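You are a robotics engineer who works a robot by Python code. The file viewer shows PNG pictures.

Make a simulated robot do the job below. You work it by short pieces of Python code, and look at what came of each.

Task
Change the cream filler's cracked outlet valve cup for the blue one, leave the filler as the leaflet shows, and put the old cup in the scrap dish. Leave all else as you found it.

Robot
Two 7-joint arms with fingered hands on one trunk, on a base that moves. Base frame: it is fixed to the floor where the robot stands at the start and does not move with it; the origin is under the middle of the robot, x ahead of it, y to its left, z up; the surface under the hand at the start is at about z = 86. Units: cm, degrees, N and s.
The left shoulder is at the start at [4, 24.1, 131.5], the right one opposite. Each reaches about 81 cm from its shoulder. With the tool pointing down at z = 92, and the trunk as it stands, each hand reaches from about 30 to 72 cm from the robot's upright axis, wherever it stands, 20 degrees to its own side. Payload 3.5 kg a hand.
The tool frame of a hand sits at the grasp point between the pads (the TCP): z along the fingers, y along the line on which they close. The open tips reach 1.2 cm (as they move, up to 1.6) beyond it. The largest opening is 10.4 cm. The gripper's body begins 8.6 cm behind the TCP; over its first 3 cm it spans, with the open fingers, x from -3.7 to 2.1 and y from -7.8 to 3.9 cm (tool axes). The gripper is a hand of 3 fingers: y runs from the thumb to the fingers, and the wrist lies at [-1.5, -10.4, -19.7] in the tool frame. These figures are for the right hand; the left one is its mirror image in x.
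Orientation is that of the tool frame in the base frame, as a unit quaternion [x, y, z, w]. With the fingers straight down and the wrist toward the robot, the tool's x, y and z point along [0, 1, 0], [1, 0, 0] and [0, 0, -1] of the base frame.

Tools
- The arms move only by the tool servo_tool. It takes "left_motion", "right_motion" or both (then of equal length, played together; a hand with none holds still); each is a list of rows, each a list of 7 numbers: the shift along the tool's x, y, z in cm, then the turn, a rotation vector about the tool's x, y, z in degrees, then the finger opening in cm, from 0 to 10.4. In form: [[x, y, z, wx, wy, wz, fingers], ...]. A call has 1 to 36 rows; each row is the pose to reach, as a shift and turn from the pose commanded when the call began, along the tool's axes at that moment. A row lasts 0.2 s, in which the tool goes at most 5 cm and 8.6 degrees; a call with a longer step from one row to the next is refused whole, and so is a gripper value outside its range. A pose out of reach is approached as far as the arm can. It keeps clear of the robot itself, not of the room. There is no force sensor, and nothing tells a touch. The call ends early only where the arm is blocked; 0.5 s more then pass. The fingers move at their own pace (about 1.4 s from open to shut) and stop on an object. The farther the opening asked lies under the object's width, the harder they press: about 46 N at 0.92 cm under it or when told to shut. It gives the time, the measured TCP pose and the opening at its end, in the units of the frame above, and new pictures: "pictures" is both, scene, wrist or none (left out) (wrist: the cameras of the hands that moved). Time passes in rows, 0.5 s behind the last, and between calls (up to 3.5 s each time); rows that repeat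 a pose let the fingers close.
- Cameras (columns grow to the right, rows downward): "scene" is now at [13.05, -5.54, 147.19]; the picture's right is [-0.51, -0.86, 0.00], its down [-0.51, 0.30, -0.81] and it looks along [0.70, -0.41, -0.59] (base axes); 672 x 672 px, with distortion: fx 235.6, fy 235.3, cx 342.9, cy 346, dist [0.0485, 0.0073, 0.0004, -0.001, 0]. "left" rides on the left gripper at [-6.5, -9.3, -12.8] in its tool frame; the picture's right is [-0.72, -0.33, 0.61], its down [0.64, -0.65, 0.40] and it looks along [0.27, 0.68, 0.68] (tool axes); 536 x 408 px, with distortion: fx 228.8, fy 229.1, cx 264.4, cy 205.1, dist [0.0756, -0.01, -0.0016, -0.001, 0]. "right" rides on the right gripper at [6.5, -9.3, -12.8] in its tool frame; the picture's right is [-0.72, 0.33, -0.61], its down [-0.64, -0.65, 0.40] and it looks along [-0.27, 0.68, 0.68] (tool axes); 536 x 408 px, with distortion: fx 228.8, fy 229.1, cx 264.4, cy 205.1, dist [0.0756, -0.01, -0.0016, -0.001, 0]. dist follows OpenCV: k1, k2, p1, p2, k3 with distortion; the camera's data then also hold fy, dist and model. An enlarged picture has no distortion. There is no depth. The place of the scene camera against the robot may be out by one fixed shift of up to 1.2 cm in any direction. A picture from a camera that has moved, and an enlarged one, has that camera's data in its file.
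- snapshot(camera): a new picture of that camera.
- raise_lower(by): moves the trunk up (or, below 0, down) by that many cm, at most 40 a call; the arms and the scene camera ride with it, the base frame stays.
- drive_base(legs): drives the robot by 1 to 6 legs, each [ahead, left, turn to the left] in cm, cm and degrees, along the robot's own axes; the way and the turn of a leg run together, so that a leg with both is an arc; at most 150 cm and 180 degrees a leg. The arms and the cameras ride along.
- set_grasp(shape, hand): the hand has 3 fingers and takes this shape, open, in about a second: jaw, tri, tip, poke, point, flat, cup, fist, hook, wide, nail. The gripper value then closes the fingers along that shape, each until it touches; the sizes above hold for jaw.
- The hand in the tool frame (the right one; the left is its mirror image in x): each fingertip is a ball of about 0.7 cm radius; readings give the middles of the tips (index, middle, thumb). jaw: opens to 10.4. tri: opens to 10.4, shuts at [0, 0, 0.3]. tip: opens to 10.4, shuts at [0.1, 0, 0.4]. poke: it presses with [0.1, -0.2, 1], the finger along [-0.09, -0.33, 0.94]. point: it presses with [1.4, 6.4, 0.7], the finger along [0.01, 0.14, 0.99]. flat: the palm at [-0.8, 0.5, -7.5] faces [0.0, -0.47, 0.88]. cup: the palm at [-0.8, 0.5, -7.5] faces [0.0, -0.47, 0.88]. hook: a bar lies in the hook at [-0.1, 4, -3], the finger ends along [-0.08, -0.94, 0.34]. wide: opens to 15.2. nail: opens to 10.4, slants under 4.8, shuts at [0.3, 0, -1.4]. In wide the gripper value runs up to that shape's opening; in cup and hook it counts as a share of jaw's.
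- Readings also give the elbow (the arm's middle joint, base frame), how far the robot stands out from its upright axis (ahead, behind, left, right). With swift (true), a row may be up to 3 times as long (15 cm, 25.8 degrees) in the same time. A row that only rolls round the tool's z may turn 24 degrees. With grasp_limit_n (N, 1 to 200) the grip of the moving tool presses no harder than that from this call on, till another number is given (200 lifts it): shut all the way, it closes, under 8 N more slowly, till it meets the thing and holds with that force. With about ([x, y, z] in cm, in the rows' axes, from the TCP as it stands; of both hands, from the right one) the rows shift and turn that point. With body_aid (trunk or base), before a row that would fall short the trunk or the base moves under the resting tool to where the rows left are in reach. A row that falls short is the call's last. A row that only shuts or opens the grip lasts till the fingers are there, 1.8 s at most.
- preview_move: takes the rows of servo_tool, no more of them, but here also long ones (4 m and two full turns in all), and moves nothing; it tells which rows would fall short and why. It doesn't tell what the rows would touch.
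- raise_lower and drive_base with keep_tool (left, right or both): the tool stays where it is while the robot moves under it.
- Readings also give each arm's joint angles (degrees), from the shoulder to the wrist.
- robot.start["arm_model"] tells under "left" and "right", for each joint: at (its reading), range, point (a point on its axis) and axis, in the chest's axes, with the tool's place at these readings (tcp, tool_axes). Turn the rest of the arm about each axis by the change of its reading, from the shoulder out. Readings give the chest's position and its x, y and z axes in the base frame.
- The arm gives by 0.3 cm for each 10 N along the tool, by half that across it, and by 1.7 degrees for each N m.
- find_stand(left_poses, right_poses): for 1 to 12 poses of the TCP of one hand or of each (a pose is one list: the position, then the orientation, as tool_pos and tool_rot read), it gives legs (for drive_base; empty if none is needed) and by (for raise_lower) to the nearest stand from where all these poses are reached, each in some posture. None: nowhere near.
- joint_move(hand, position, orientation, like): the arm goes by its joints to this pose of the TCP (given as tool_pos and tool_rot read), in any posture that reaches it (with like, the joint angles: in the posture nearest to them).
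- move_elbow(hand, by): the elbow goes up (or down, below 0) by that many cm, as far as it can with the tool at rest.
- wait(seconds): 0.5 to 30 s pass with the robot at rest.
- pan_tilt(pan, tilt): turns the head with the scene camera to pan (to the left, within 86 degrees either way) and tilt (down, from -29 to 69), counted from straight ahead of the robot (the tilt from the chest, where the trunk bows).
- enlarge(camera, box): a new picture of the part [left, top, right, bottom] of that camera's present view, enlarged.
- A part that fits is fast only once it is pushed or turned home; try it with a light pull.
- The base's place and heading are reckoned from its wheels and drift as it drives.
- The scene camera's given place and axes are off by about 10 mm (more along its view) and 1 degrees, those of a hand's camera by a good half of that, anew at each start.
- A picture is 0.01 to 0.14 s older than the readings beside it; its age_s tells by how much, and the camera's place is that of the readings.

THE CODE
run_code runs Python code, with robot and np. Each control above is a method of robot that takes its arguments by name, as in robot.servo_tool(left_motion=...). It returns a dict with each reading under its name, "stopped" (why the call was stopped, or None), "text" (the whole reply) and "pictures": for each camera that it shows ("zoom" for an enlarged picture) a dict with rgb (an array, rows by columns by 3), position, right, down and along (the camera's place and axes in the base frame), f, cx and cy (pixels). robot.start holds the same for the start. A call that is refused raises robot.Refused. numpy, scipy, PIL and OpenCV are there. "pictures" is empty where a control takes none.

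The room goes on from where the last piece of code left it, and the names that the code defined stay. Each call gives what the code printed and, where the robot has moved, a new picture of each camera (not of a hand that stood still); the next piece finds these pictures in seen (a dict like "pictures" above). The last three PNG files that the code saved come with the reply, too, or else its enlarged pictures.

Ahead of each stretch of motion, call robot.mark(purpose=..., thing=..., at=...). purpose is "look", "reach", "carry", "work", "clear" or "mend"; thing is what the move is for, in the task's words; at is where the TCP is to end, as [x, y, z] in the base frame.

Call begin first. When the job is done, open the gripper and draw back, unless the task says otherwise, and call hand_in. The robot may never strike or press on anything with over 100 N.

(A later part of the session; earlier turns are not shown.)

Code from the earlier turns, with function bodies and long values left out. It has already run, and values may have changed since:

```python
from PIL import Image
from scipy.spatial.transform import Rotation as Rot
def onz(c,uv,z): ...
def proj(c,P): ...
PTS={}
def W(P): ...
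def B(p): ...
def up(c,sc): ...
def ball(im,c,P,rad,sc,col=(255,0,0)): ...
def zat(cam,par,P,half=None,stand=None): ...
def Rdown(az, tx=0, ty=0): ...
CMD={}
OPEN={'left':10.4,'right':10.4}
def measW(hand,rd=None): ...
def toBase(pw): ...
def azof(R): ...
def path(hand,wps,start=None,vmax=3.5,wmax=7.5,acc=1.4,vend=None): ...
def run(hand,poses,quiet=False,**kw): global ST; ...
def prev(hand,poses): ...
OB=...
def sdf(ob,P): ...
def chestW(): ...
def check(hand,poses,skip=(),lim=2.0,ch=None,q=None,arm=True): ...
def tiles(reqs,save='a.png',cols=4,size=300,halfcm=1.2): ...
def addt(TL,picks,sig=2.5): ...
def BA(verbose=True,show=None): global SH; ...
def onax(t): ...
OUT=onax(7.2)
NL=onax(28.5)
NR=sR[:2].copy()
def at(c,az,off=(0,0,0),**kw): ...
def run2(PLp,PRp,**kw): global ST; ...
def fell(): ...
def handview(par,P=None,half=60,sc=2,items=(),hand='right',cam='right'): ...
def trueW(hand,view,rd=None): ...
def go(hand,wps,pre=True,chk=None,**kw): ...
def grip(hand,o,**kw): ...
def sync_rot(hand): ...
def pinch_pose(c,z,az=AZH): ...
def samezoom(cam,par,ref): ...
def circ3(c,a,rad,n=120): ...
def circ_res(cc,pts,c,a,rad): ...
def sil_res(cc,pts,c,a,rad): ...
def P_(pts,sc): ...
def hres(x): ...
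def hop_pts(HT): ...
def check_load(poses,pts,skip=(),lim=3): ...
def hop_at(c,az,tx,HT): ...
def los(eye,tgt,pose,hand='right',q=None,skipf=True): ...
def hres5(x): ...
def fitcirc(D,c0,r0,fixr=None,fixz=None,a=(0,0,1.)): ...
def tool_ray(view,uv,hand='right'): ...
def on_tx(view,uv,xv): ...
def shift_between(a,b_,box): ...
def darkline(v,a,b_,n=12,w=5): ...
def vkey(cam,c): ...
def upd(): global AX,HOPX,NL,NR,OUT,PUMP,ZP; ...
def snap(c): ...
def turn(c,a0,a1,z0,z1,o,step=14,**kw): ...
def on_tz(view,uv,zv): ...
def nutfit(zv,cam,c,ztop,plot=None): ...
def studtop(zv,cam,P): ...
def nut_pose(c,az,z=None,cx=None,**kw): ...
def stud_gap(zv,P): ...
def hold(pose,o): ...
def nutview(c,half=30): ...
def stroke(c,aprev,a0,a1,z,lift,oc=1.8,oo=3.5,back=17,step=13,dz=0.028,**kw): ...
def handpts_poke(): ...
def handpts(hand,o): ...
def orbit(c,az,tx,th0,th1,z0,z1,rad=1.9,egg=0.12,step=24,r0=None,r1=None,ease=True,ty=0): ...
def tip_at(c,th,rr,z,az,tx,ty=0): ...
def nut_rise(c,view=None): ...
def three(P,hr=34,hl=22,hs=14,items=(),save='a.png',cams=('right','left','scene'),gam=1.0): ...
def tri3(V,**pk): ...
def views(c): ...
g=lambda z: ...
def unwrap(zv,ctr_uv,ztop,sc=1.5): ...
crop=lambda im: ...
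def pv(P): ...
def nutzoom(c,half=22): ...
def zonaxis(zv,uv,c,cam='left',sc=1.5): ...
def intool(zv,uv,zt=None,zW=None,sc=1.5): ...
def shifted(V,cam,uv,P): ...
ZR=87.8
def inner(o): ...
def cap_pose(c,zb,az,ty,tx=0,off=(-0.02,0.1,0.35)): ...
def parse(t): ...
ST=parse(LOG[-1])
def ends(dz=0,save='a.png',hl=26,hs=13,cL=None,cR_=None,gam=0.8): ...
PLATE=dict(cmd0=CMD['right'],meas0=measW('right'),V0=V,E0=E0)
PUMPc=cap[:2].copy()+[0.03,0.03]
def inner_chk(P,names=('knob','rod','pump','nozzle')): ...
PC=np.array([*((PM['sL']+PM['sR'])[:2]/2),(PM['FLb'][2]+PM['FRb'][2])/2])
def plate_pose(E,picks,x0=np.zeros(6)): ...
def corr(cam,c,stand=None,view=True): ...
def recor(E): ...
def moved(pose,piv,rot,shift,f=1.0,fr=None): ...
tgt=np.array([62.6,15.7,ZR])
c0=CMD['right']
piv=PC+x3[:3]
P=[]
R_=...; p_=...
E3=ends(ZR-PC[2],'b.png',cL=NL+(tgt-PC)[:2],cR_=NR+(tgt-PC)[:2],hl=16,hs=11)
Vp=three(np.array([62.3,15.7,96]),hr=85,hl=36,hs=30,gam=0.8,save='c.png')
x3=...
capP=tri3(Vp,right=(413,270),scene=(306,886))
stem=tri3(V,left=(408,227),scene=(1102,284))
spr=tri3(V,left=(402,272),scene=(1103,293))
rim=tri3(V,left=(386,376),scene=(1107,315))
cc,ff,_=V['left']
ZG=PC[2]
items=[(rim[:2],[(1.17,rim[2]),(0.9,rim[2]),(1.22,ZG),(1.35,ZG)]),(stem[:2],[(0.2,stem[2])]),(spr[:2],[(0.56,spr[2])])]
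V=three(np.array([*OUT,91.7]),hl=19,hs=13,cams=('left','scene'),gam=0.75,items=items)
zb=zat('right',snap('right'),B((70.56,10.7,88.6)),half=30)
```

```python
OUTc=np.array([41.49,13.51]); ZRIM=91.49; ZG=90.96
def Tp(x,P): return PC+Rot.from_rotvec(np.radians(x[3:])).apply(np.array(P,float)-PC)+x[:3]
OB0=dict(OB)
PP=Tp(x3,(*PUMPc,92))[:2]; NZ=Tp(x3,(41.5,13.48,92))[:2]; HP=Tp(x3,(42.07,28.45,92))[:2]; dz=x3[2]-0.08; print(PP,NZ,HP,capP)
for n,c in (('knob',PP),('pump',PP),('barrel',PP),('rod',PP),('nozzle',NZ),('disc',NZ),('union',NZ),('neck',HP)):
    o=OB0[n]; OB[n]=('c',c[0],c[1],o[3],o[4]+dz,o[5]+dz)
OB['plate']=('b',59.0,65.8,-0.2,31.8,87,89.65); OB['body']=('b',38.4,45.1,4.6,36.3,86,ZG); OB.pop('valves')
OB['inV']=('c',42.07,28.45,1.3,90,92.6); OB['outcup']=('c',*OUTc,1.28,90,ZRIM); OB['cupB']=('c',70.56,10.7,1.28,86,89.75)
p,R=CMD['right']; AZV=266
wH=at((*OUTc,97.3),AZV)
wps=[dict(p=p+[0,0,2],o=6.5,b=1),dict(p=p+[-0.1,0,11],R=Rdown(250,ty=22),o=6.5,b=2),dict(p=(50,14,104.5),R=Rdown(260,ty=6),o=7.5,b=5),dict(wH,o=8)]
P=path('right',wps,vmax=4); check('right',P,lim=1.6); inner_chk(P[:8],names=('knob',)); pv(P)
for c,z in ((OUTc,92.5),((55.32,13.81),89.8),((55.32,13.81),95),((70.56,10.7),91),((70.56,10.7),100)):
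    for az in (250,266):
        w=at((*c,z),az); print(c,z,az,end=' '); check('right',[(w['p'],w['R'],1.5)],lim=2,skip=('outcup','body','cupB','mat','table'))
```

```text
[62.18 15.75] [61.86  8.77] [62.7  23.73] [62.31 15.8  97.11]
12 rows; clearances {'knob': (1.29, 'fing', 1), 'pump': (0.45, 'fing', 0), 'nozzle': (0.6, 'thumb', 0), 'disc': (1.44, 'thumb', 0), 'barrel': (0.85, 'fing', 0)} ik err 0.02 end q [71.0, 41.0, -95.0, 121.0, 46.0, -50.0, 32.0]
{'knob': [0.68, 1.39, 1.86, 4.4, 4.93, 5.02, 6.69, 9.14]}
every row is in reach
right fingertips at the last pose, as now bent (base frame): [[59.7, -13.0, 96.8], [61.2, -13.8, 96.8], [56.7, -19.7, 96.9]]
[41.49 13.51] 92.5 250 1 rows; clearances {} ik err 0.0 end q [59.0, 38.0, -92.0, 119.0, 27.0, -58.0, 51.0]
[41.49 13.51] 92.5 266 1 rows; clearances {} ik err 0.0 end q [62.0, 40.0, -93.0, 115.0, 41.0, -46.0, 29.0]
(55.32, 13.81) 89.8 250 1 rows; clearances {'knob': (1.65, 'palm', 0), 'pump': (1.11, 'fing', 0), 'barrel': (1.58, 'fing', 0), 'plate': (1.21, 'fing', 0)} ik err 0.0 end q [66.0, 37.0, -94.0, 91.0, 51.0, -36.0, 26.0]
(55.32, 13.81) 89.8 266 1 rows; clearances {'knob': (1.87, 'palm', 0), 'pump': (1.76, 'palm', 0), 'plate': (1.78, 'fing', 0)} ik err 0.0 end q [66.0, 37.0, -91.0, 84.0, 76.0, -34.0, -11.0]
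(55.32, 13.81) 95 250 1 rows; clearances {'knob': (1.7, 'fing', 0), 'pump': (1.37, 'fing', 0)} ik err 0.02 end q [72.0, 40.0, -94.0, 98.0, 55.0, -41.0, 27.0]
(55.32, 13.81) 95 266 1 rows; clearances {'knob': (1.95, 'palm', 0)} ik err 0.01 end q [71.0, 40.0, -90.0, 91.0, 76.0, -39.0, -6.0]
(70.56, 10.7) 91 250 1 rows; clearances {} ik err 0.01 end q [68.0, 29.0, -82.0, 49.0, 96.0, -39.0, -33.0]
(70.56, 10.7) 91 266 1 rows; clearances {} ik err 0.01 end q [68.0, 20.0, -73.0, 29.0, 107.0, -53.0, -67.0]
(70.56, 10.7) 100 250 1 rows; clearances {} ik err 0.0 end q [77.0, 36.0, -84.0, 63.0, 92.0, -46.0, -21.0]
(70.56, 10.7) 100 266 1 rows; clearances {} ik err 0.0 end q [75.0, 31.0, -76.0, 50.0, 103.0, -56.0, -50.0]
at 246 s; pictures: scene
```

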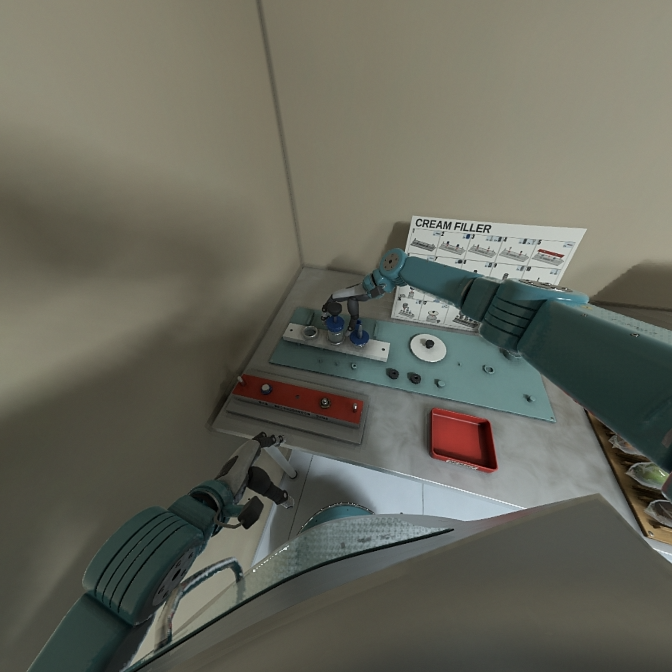

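```python
AZV=258; wH=at((*OUTc,97.3),AZV)
robot.mark(purpose='reach',thing='outlet valve spring',at=toBase((*OUTc,92.5)))
go('right',[dict(p=p+[0,0,2],o=6.5,b=1),dict(p=p+[-0.1,0,11],R=Rdown(249,ty=22),o=6.5,b=2),dict(p=(50,14,104.5),R=Rdown(255,ty=6),o=7.5,b=5),dict(wH,o=8)],vmax=4)
ST=robot.set_grasp(shape='tri',hand='right'); OPEN['right']=10.4; print(ST['right_fingertips'])
p,R=CMD['right']
P=[(p+[0,0,dz],R,o) for dz,o in ((-0.2,8.8),(-0.6,7.2),(-1.2,5.6),(-1.9,4.2),(-2.6,3.0),(-3.1,2.3),(-3.3,2.3))]
run('right',P); print(ST['right_fingertips'])
V=three(np.array([*OUTc,92.8]),hr=42,hl=32,hs=14,gam=0.75)
```

```text
>> ["right joints allow a turn about the tool's z of: [120.0, -210.0]"]
right t=249.2 tcp [41.55 13.44 97.34] az 257.9 err [ 0.06 -0.07  0.04] rot [ 0.23  0.02 -0.12] open 7.89 elbow [ 49. -23. 122.] q [70.0, 40.0, -96.0, 123.0, 38.0, -54.0, 46.0] stopped None
[[0.87, 5.68, 0.34], [-0.94, 5.92, 0.36], [-0.01, -5.92, 0.18]]
>> ["right joints allow a turn about the tool's z of: [130.0, -30.0]"]
right t=252.0 tcp [41.42 13.44 94.01] az 257.9 err [-0.07 -0.07  0.01] rot [ 0.11  0.01 -0.12] open 2.27 elbow [ 49. -23. 120.] q [68.0, 39.0, -98.0, 119.0, 34.0, -51.0, 46.0] stopped None
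[[0.77, 1.57, 0.4], [-0.88, 1.64, 0.29], [0.09, -1.56, 0.25]]
at 252 s; pictures: scene, right, a.png
```

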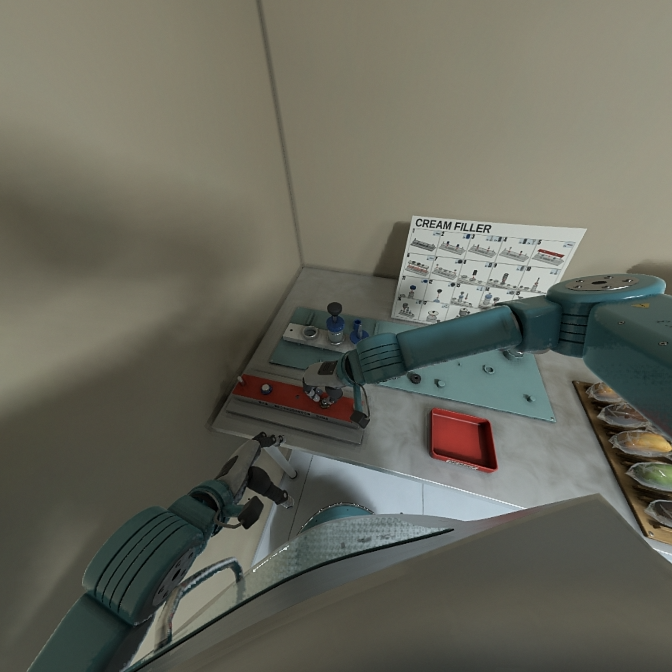

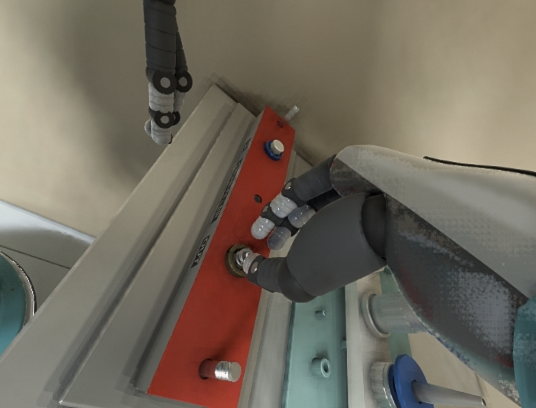

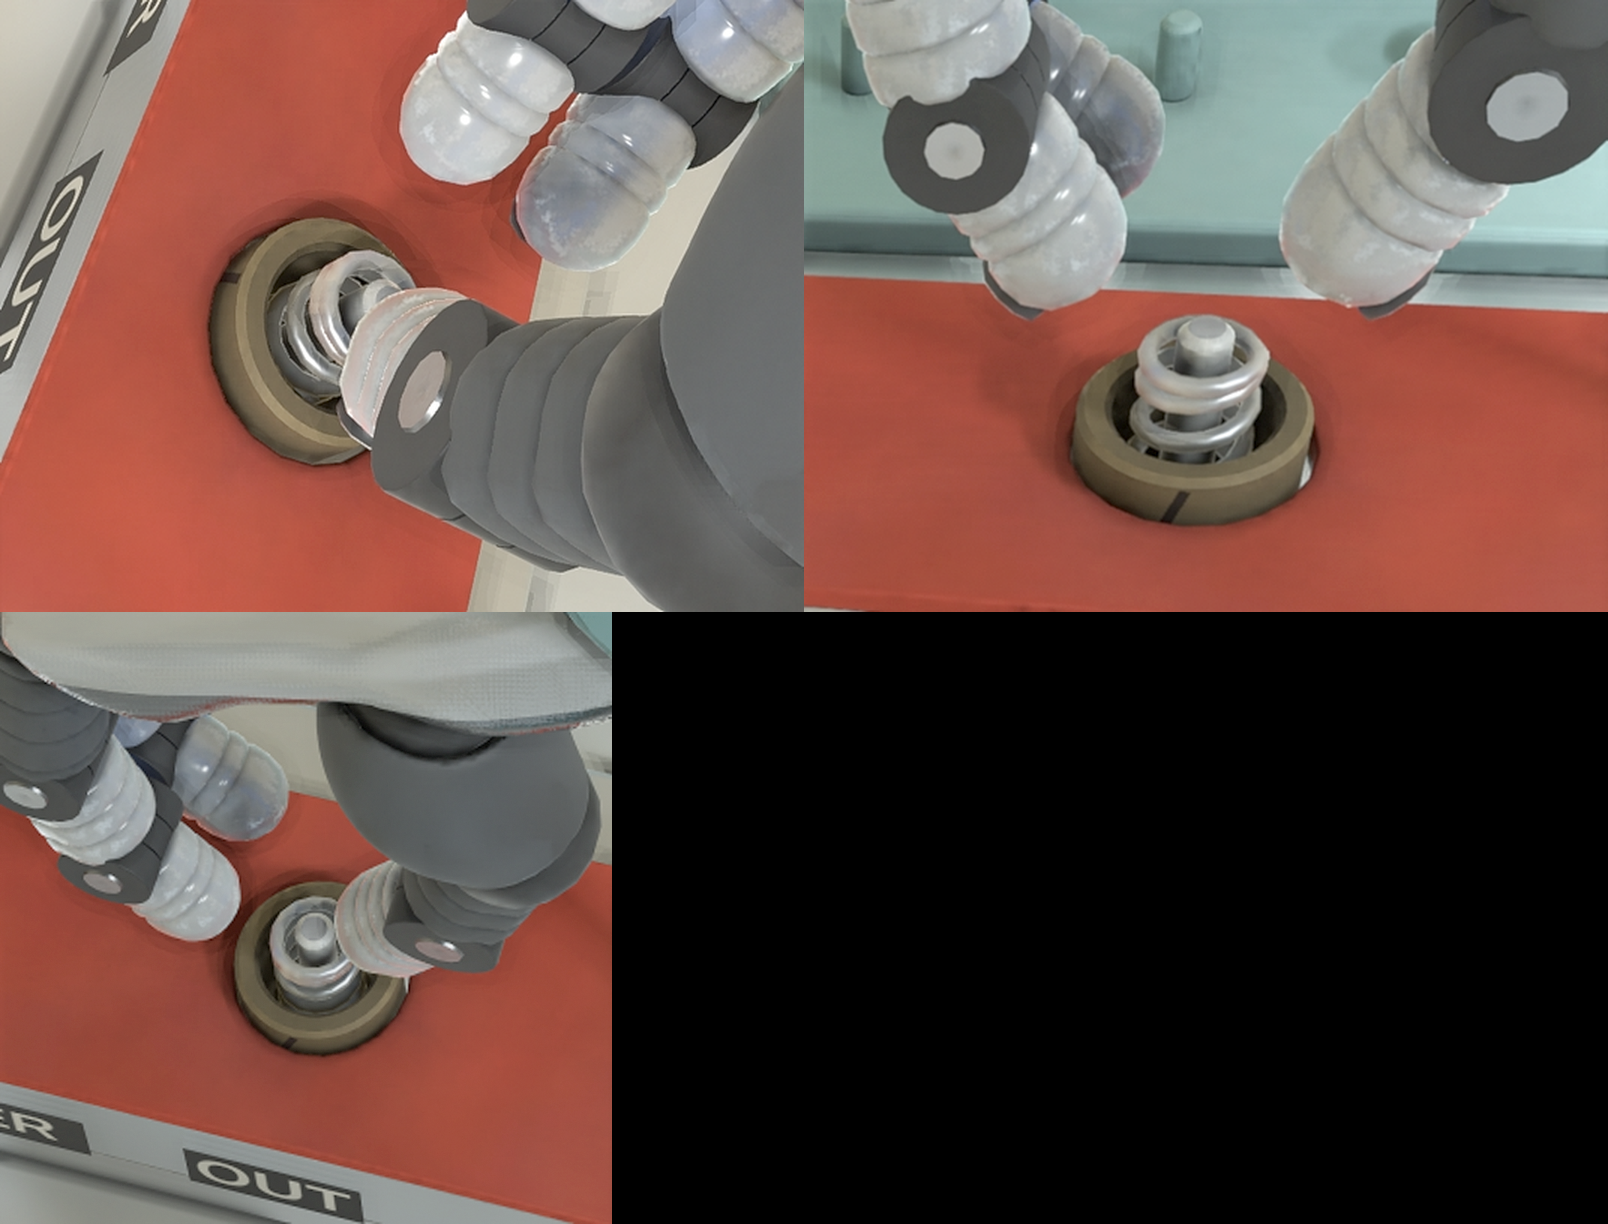

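```python
ix=tri3(V,left=(1055,238),scene=(192,895),right=(463,122)); md=tri3(V,left=(1098,130),scene=(243,795),right=(585,205)); th=tri3(V,left=(1352,237),scene=(388,922),right=(410,362))
st=tri3(V,left=(1206,328),scene=(313,929))
pm,Rm=measW('right'); ft=np.array(ST['right_fingertips']); print(ft@Rm.T+pm,pm,CMD['right'][0])
def circ3(a,b,c):
    A=2*np.array([b[:2]-a[:2],c[:2]-a[:2]]); q=np.linalg.solve(A,[b[:2]@b[:2]-a[:2]@a[:2],c[:2]@c[:2]-a[:2]@a[:2]]); return q,np.linalg.norm(q-a[:2])
print(circ3(ix,md,th), [(q-pm)@Rm for q in (ix,md,th)])
```

```text
tri [41.06 15.19 93.81] [0.06, 0.04, 0.09]
tri [42.66 14.87 94.03] [0.07, 0.06, 0.1]
tri [41.11 12.32 93.9 ] [0.09, 0.13, 0.14]
tri [41.49 13.52 92.45] [0.0, 0.0]
[[40.99 15.13 93.61]
 [42.62 14.85 93.72]
 [41.   11.93 93.76]] [41.42 13.44 94.01] [41.49 13.51 94.  ]
(array([41.61, 13.76]), np.float64(1.529892961201083)) [array([0.71, 1.64, 0.2 ]), array([-0.92,  1.67, -0.01]), array([ 0.07, -1.16,  0.11])]
at 252 s; pictures: none, as the robot has not moved
```

```python
def tipsW(off=(0,0,0)):
    pm,Rm=measW('right'); return np.array(ST['right_fingertips'])@Rm.T+pm+off
def threeT(P,off=(0,0,0),hr=42,hl=32,hs=14,items=(),save='a.png',gam=0.75,balls=True):
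    V=three(P,hr=hr,hl=hl,hs=hs,items=items,save=save,gam=gam)
    if balls:
        im=np.array(Image.open(save))
        for cam,o,sc in (('right',(0,0),1.5),('left',(804,0),1.5),('scene',(0,612),612/672)):
            sub=np.ascontiguousarray(im[o[1]:o[1]+612,o[0]:o[0]+804])
            cc=corr(cam,V[cam][2],view=False) if cam=='right' else V[cam][0]
            for q in tipsW(off if cam!='right' else (0,0,0)): ball(sub,cc,B(q),0.7,sc,(0,255,0))
            im[o[1]:o[1]+612,o[0]:o[0]+804]=sub
        Image.fromarray(im).save(save)
    return V
V=threeT(np.array([*OUTc,92.8]))
print(intool(V['right'][2],(378,292),zW=92.45),(st-pm)@Rm)
```

```text
[0.11 0.32 1.56] [-0.06  0.1   1.56]
at 252 s; pictures: a.png
```

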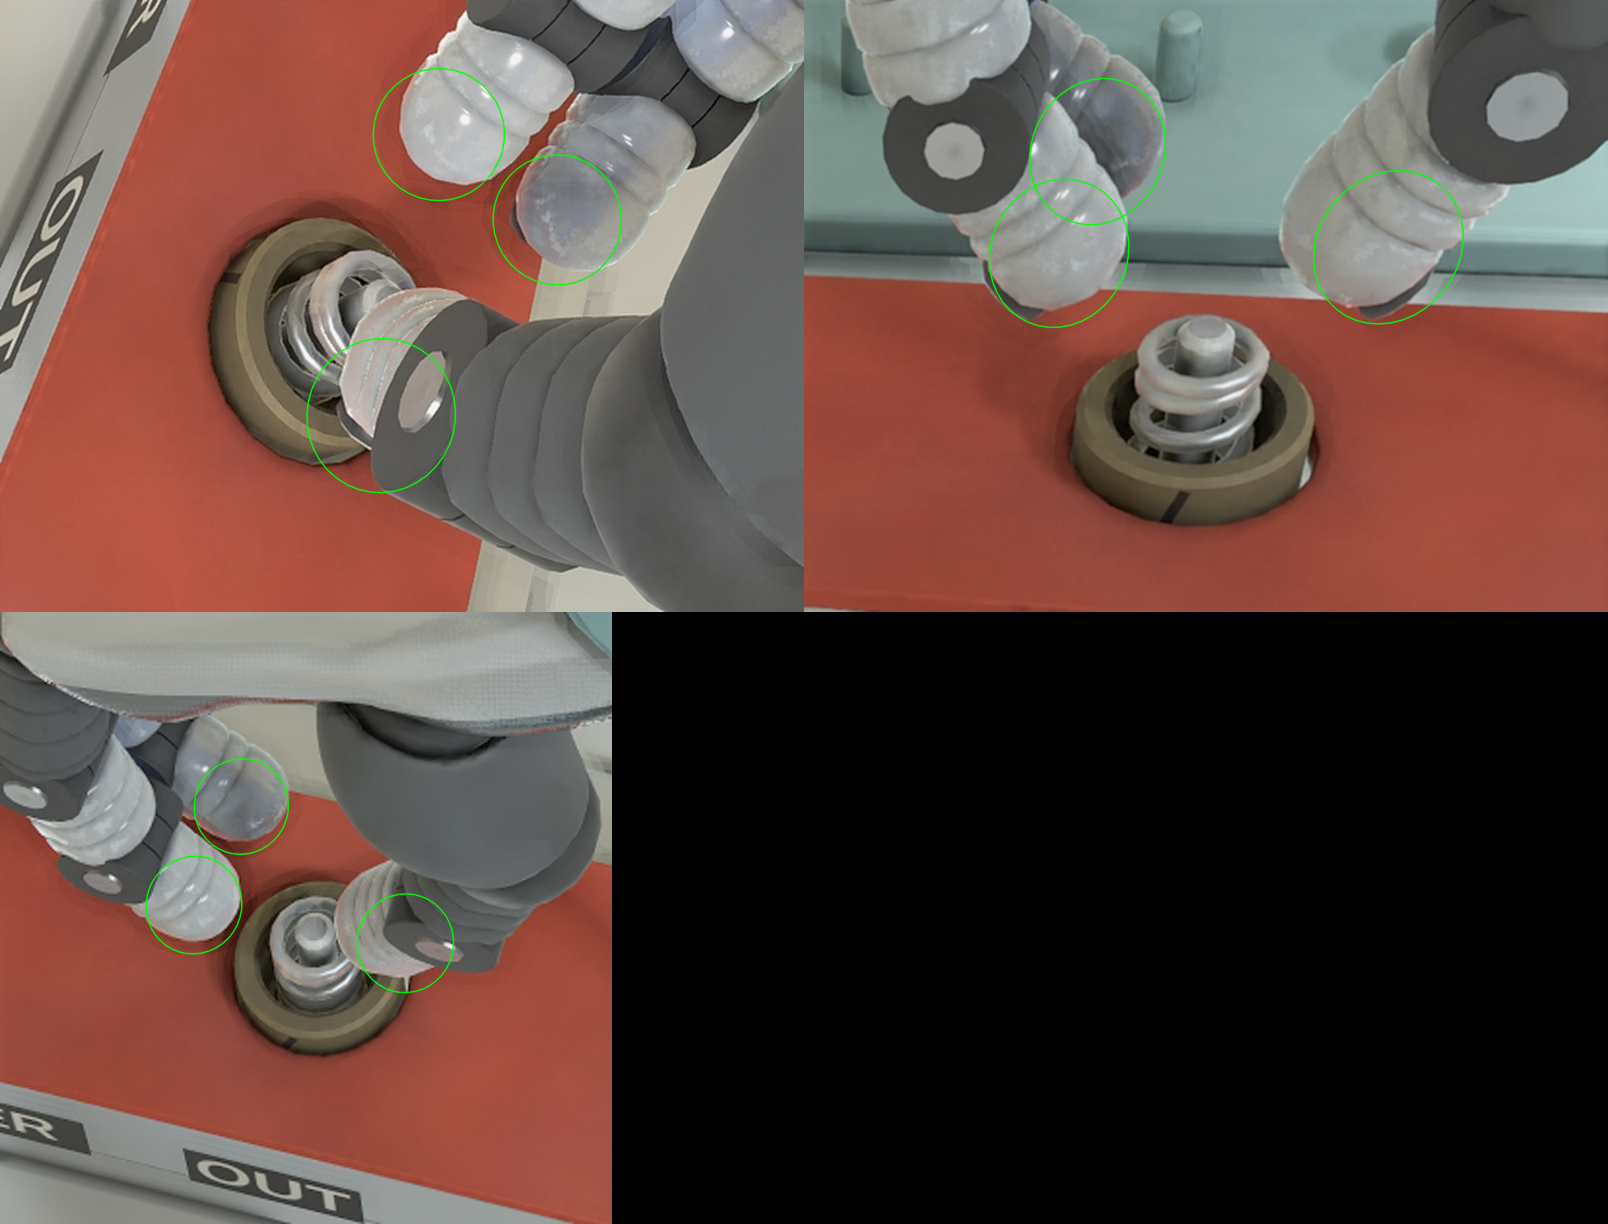

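```python
RV_=Rdown(AZV,tx=-2.5); pS=np.array([41.49,13.50,92.42])
run('right',[(pS+[0,0,dz],RV_,2.3) for dz in (1.1,0.5,0.12,0)]+[(pS,RV_,0.4)],grasp_limit_n=8)
print(ST['right_fingertips'],tipsW())
V=threeT(np.array([*OUTc,92.2]))
```

```text
>> ["right joints allow a turn about the tool's z of: [80.0, -30.0]"]
right t=254.1 tcp [41.42 13.46 92.34] az 257.9 err [-0.07 -0.04 -0.08] rot [ 0.07 -0.35 -0.12] open 1.15 elbow [ 48. -24. 119.] q [64.0, 40.0, -98.0, 118.0, 28.0, -48.0, 47.0] stopped None
[[0.88, 1.14, 0.3], [-0.9, 1.09, 0.23], [-0.04, -1.08, 0.23]] [[40.8  14.77 92.09]
 [42.53 14.34 92.17]
 [41.23 12.4  92.06]]
at 254 s; pictures: scene, right, a.png
```

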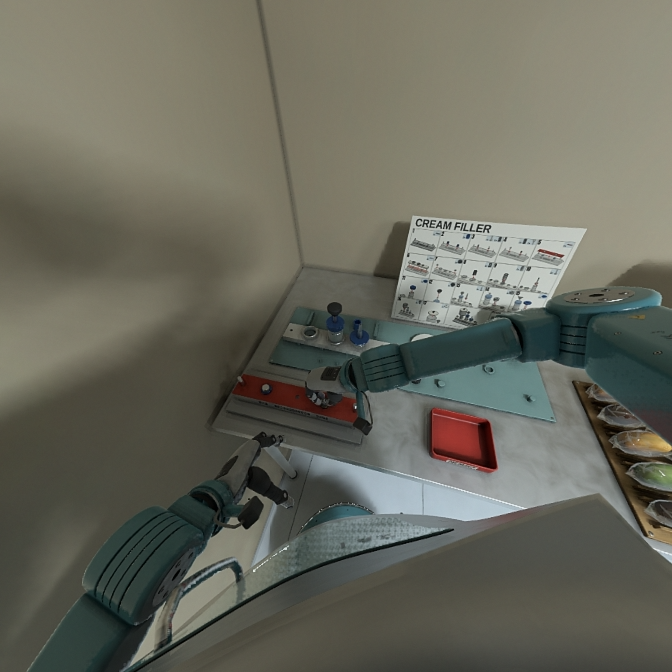

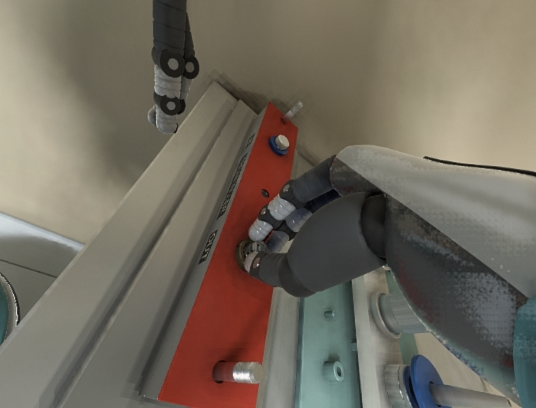

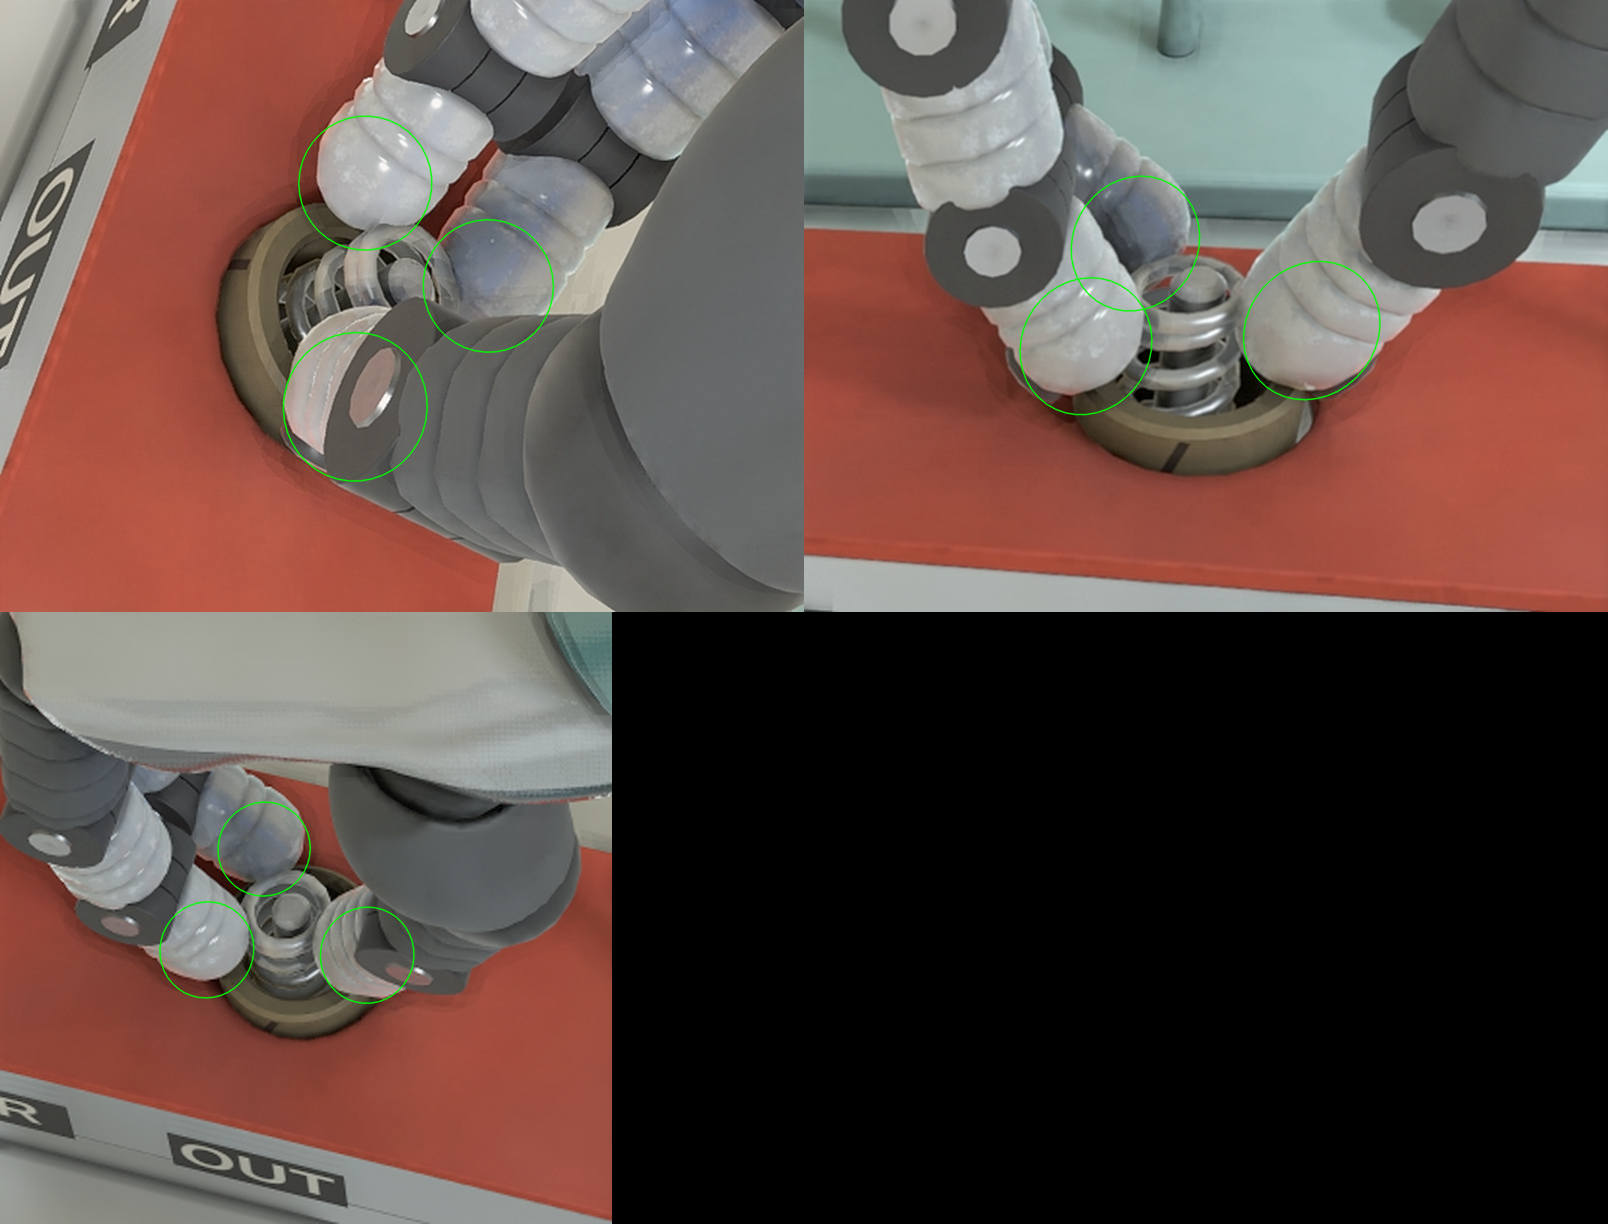

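```python
robot.mark(purpose='carry',thing='outlet valve spring',at=toBase((55.32,13.6,89.7)))
p=pS+[-0.02,-0.11,0]
run('right',[(p+[0,0,dz],RV_,0.4) for dz in (0.1,0.6,1.4,2.2,3.0,3.5)])
print(ST['right_fingertips'])
V=threeT(np.array([*OUTc,93.6]),hr=55,hl=42,hs=17,balls=False)
```

```text
>> ["right joints allow a turn about the tool's z of: [120.0, -30.0]"]
right t=255.8 tcp [41.49 13.32 95.93] az 257.9 err [ 0.02 -0.07  0.01] rot [ 0.07 -0.35 -0.12] open 1.06 elbow [ 49. -24. 121.] q [67.0, 41.0, -96.0, 123.0, 32.0, -51.0, 47.0] stopped None
[[0.85, 1.11, 0.27], [-0.82, 1.02, 0.35], [0.03, -1.09, 0.32]]
at 256 s; pictures: scene, right, a.png
```

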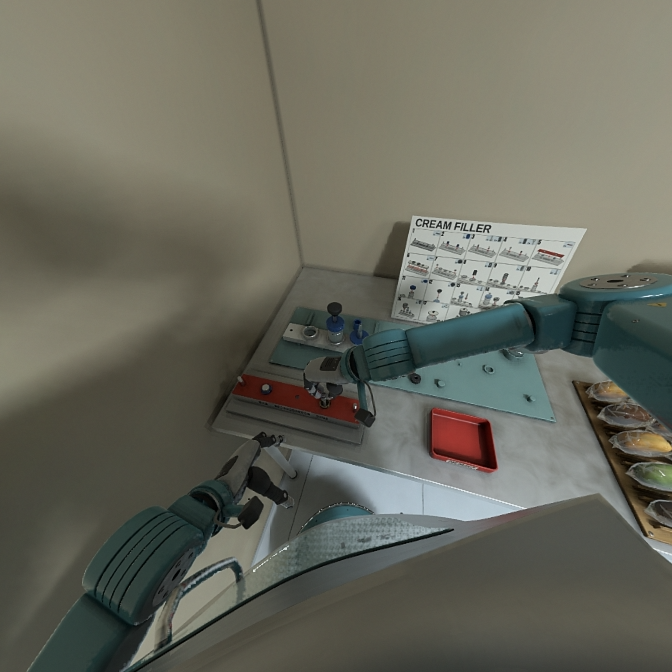

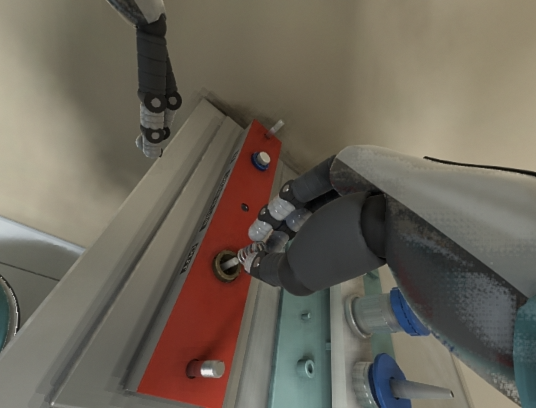

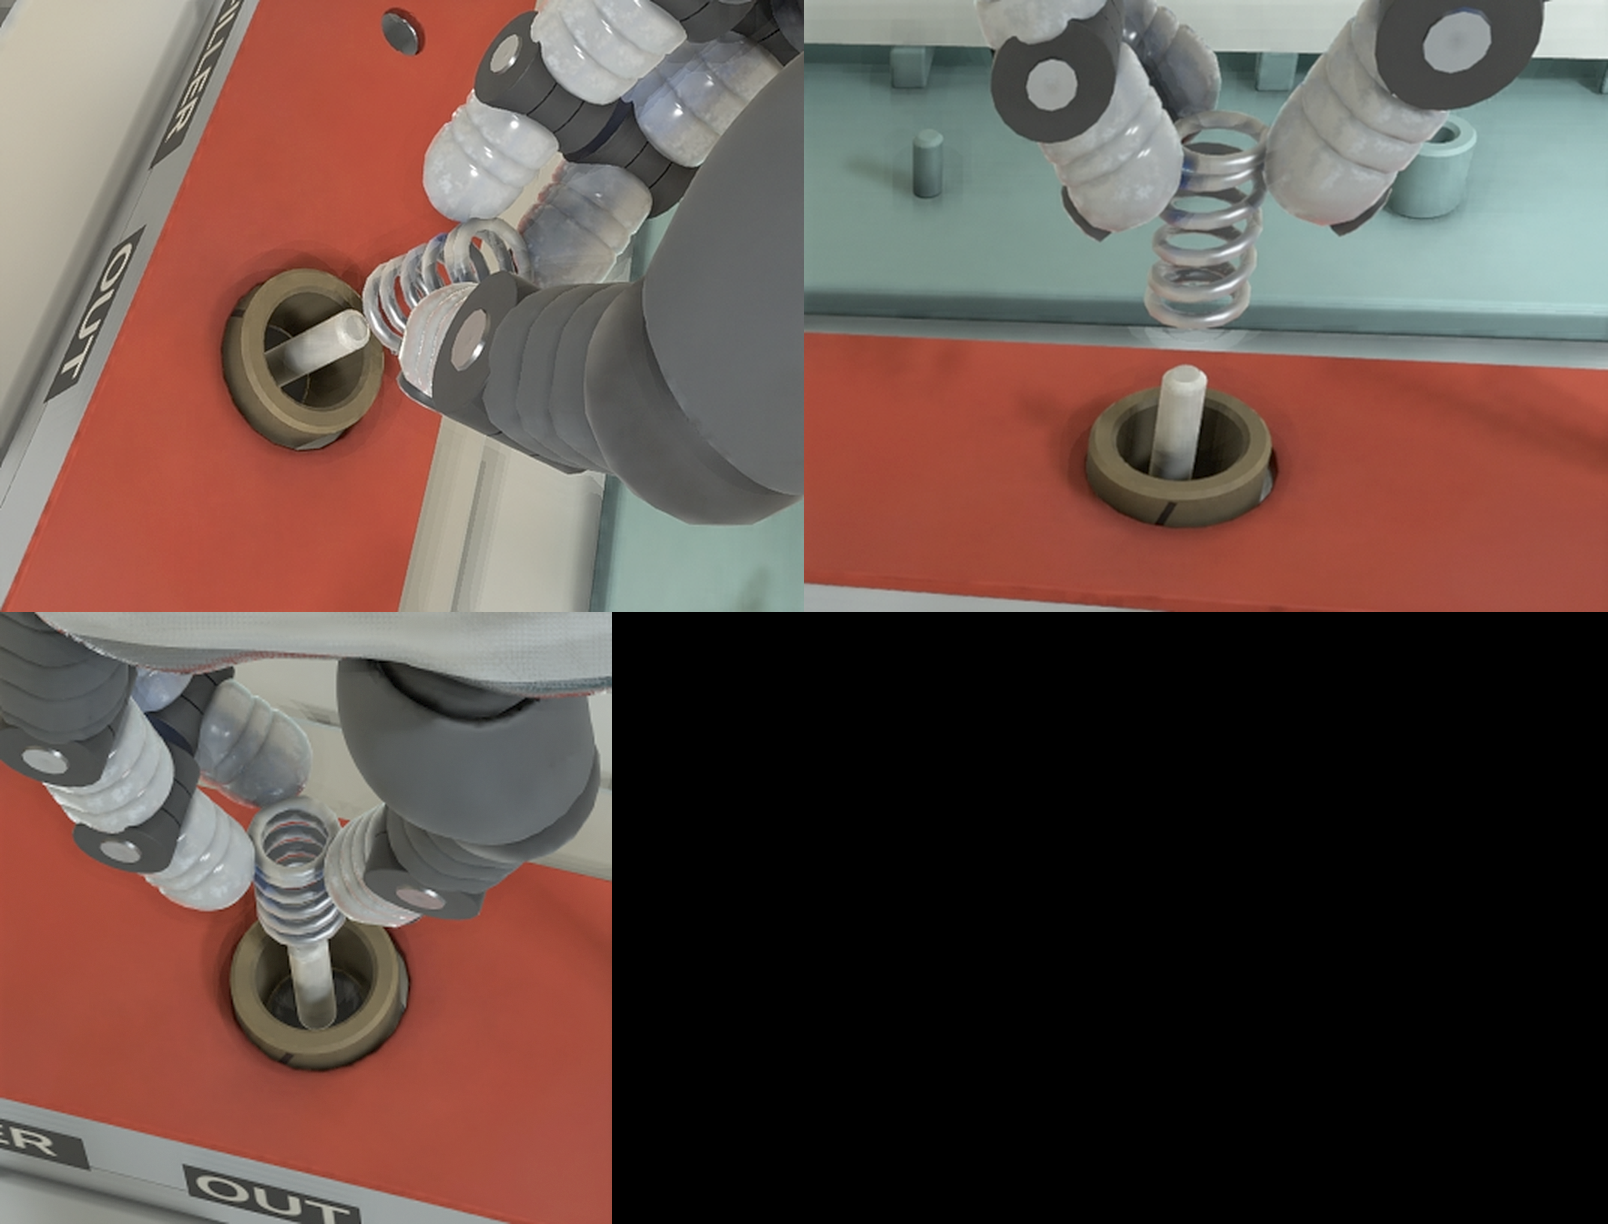

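```python
st_=tri3(V,left=(1221,137),scene=(295,836)); sb_=tri3(V,left=(1197,299),scene=(302,912)); stem=tri3(V,left=(1185,374),right=(350,328))
print('axis',(st_-sb_),np.linalg.norm(st_-sb_)); p,R=CMD['right']; offS=sb_-p; print(offS)
pin=W(PTS['pinS']); ph=np.array([pin[0],pin[1],pin[2]+0.55])-offS
go('right',[dict(p=p+[4,0,0.3],b=2),dict(p=ph+[-1.5,0,3.0],b=3),dict(p=ph,v=1.3)],chk=('outcup',),vmax=3)
V=threeT(np.array([*pin[:2],89.3]),hr=50,hl=22,hs=14,balls=False)
```

```text
tri [41.63 13.62 95.74] [0.0, 0.0]
tri [41.44 13.61 93.67] [0.02, 0.02]
tri [41.42 13.59 92.48] [0.07, 0.07]
axis [0.19 0.01 2.07] 2.0820095135187784
[-0.03  0.22 -2.25]
9 rows; clearances {'knob': (1.62, 'palm', 8), 'pump': (1.5, 'fing', 8), 'plate': (1.87, 'fing', 8)} ik err 0.02 end q [74.0, 39.0, -104.0, 90.0, 63.0, -26.0, 16.0]
>> ["right joints allow a turn about the tool's z of: [180.0, 0.0]"]
right t=258.0 tcp [55.22 13.55 90.97] az 257.9 err [-0.13 -0.03  0.04] rot [-0.05 -0.25 -0.12] open 1.0 elbow [ 50. -23. 123.] q [74.0, 39.0, -104.0, 91.0, 61.0, -26.0, 17.0] stopped None
at 258 s; pictures: scene, right, a.png
```

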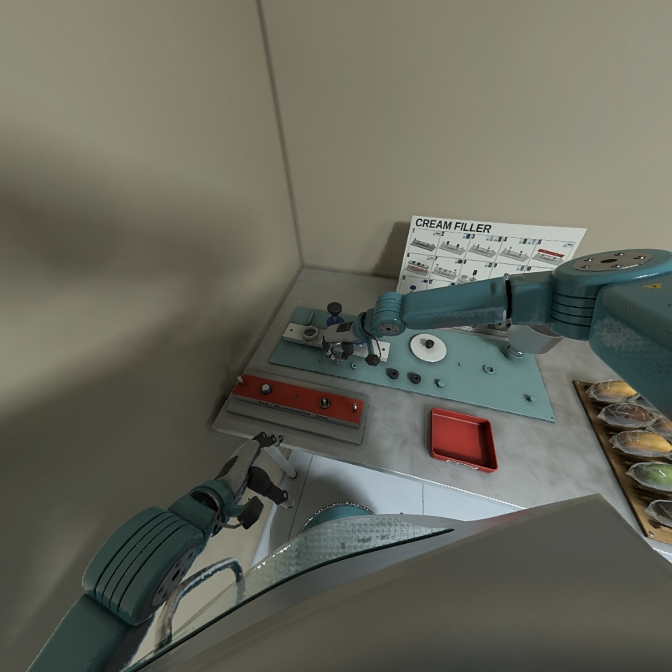

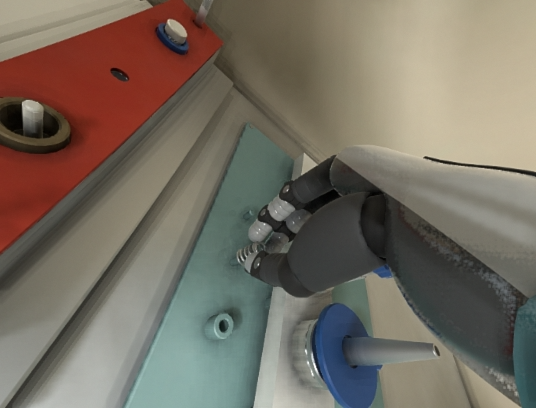

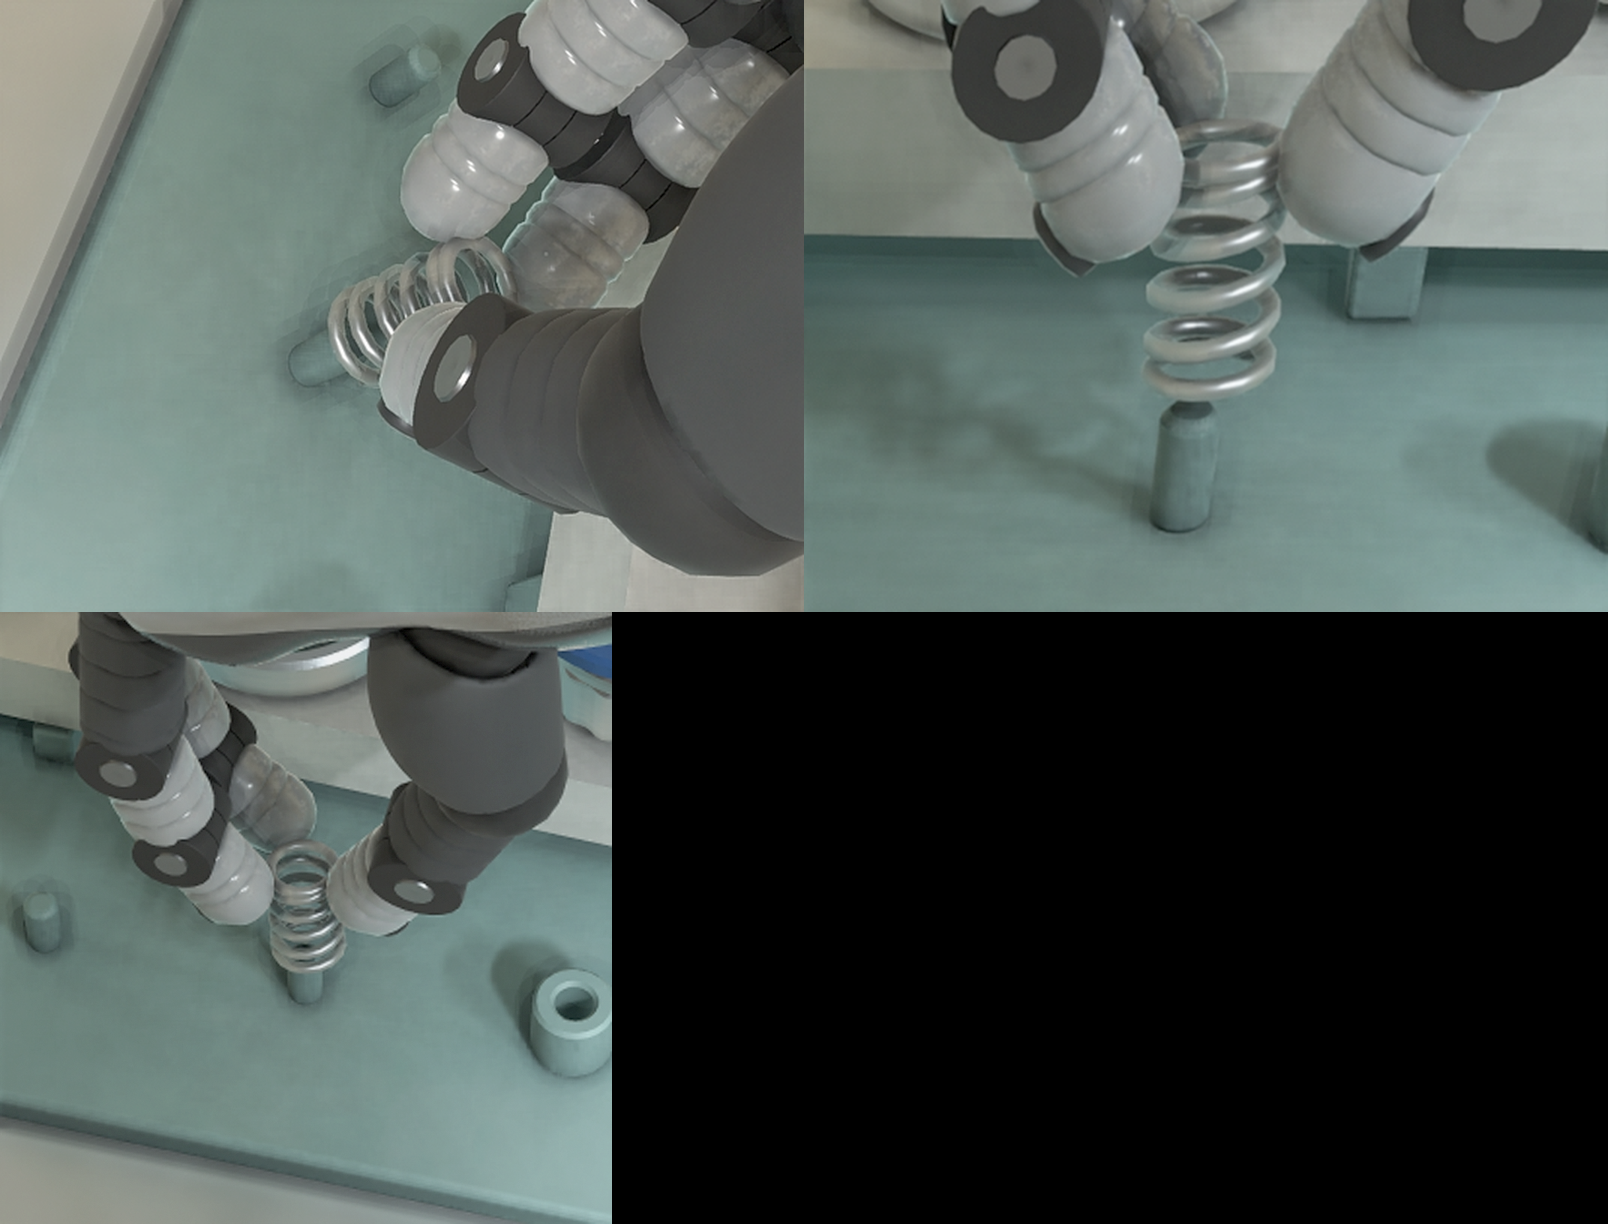

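```python
sb_=tri3(V,left=(1209,371),scene=(308,941)); st_=tri3(V,left=(1228,146),scene=(304,872))
cc,ff,_=V['left']; print('pin top left',proj(cc,B(pin))*1.5+[804,0],pin, 'offset',sb_-pin,'axis',st_-sb_)
print(tri3(V,left=(1181,515),scene=(305,989)))
```

```text
tri [55.32 13.71 88.58] [0.04, 0.04]
tri [55.27 13.77 90.83] [0.01, 0.01]
pin top left [1190.21  411.86] [55.32 13.81 88.13] offset [ 0.   -0.1   0.45] axis [-0.04  0.06  2.25]
tri [55.29 13.8  87.01] [0.03, 0.03]
[55.29 13.8  87.01]
at 258 s; pictures: none, as the robot has not moved
```

```python
p,R=CMD['right']; p=p+[0,0.1,0]
run('right',[(p+[0,0,dz],R,0.4) for dz in (-0.1,-0.45,-0.9,-1.25,-1.4)])
SPR=dict(cmd=CMD['right'],meas=measW('right'))
V=threeT(np.array([*pin[:2],88.6]),hr=50,hl=22,hs=14,balls=False)
```

```text
>> ["right joints allow a turn about the tool's z of: [170.0, 0.0]"]
right t=259.3 tcp [55.38 13.56 89.46] az 257.9 err [ 0.03 -0.13 -0.07] rot [-0.04 -0.37 -0.12] open 1.0 elbow [ 50. -22. 122.] q [73.0, 38.0, -104.0, 88.0, 61.0, -25.0, 16.0] stopped None
at 259 s; pictures: scene, right, a.png
```

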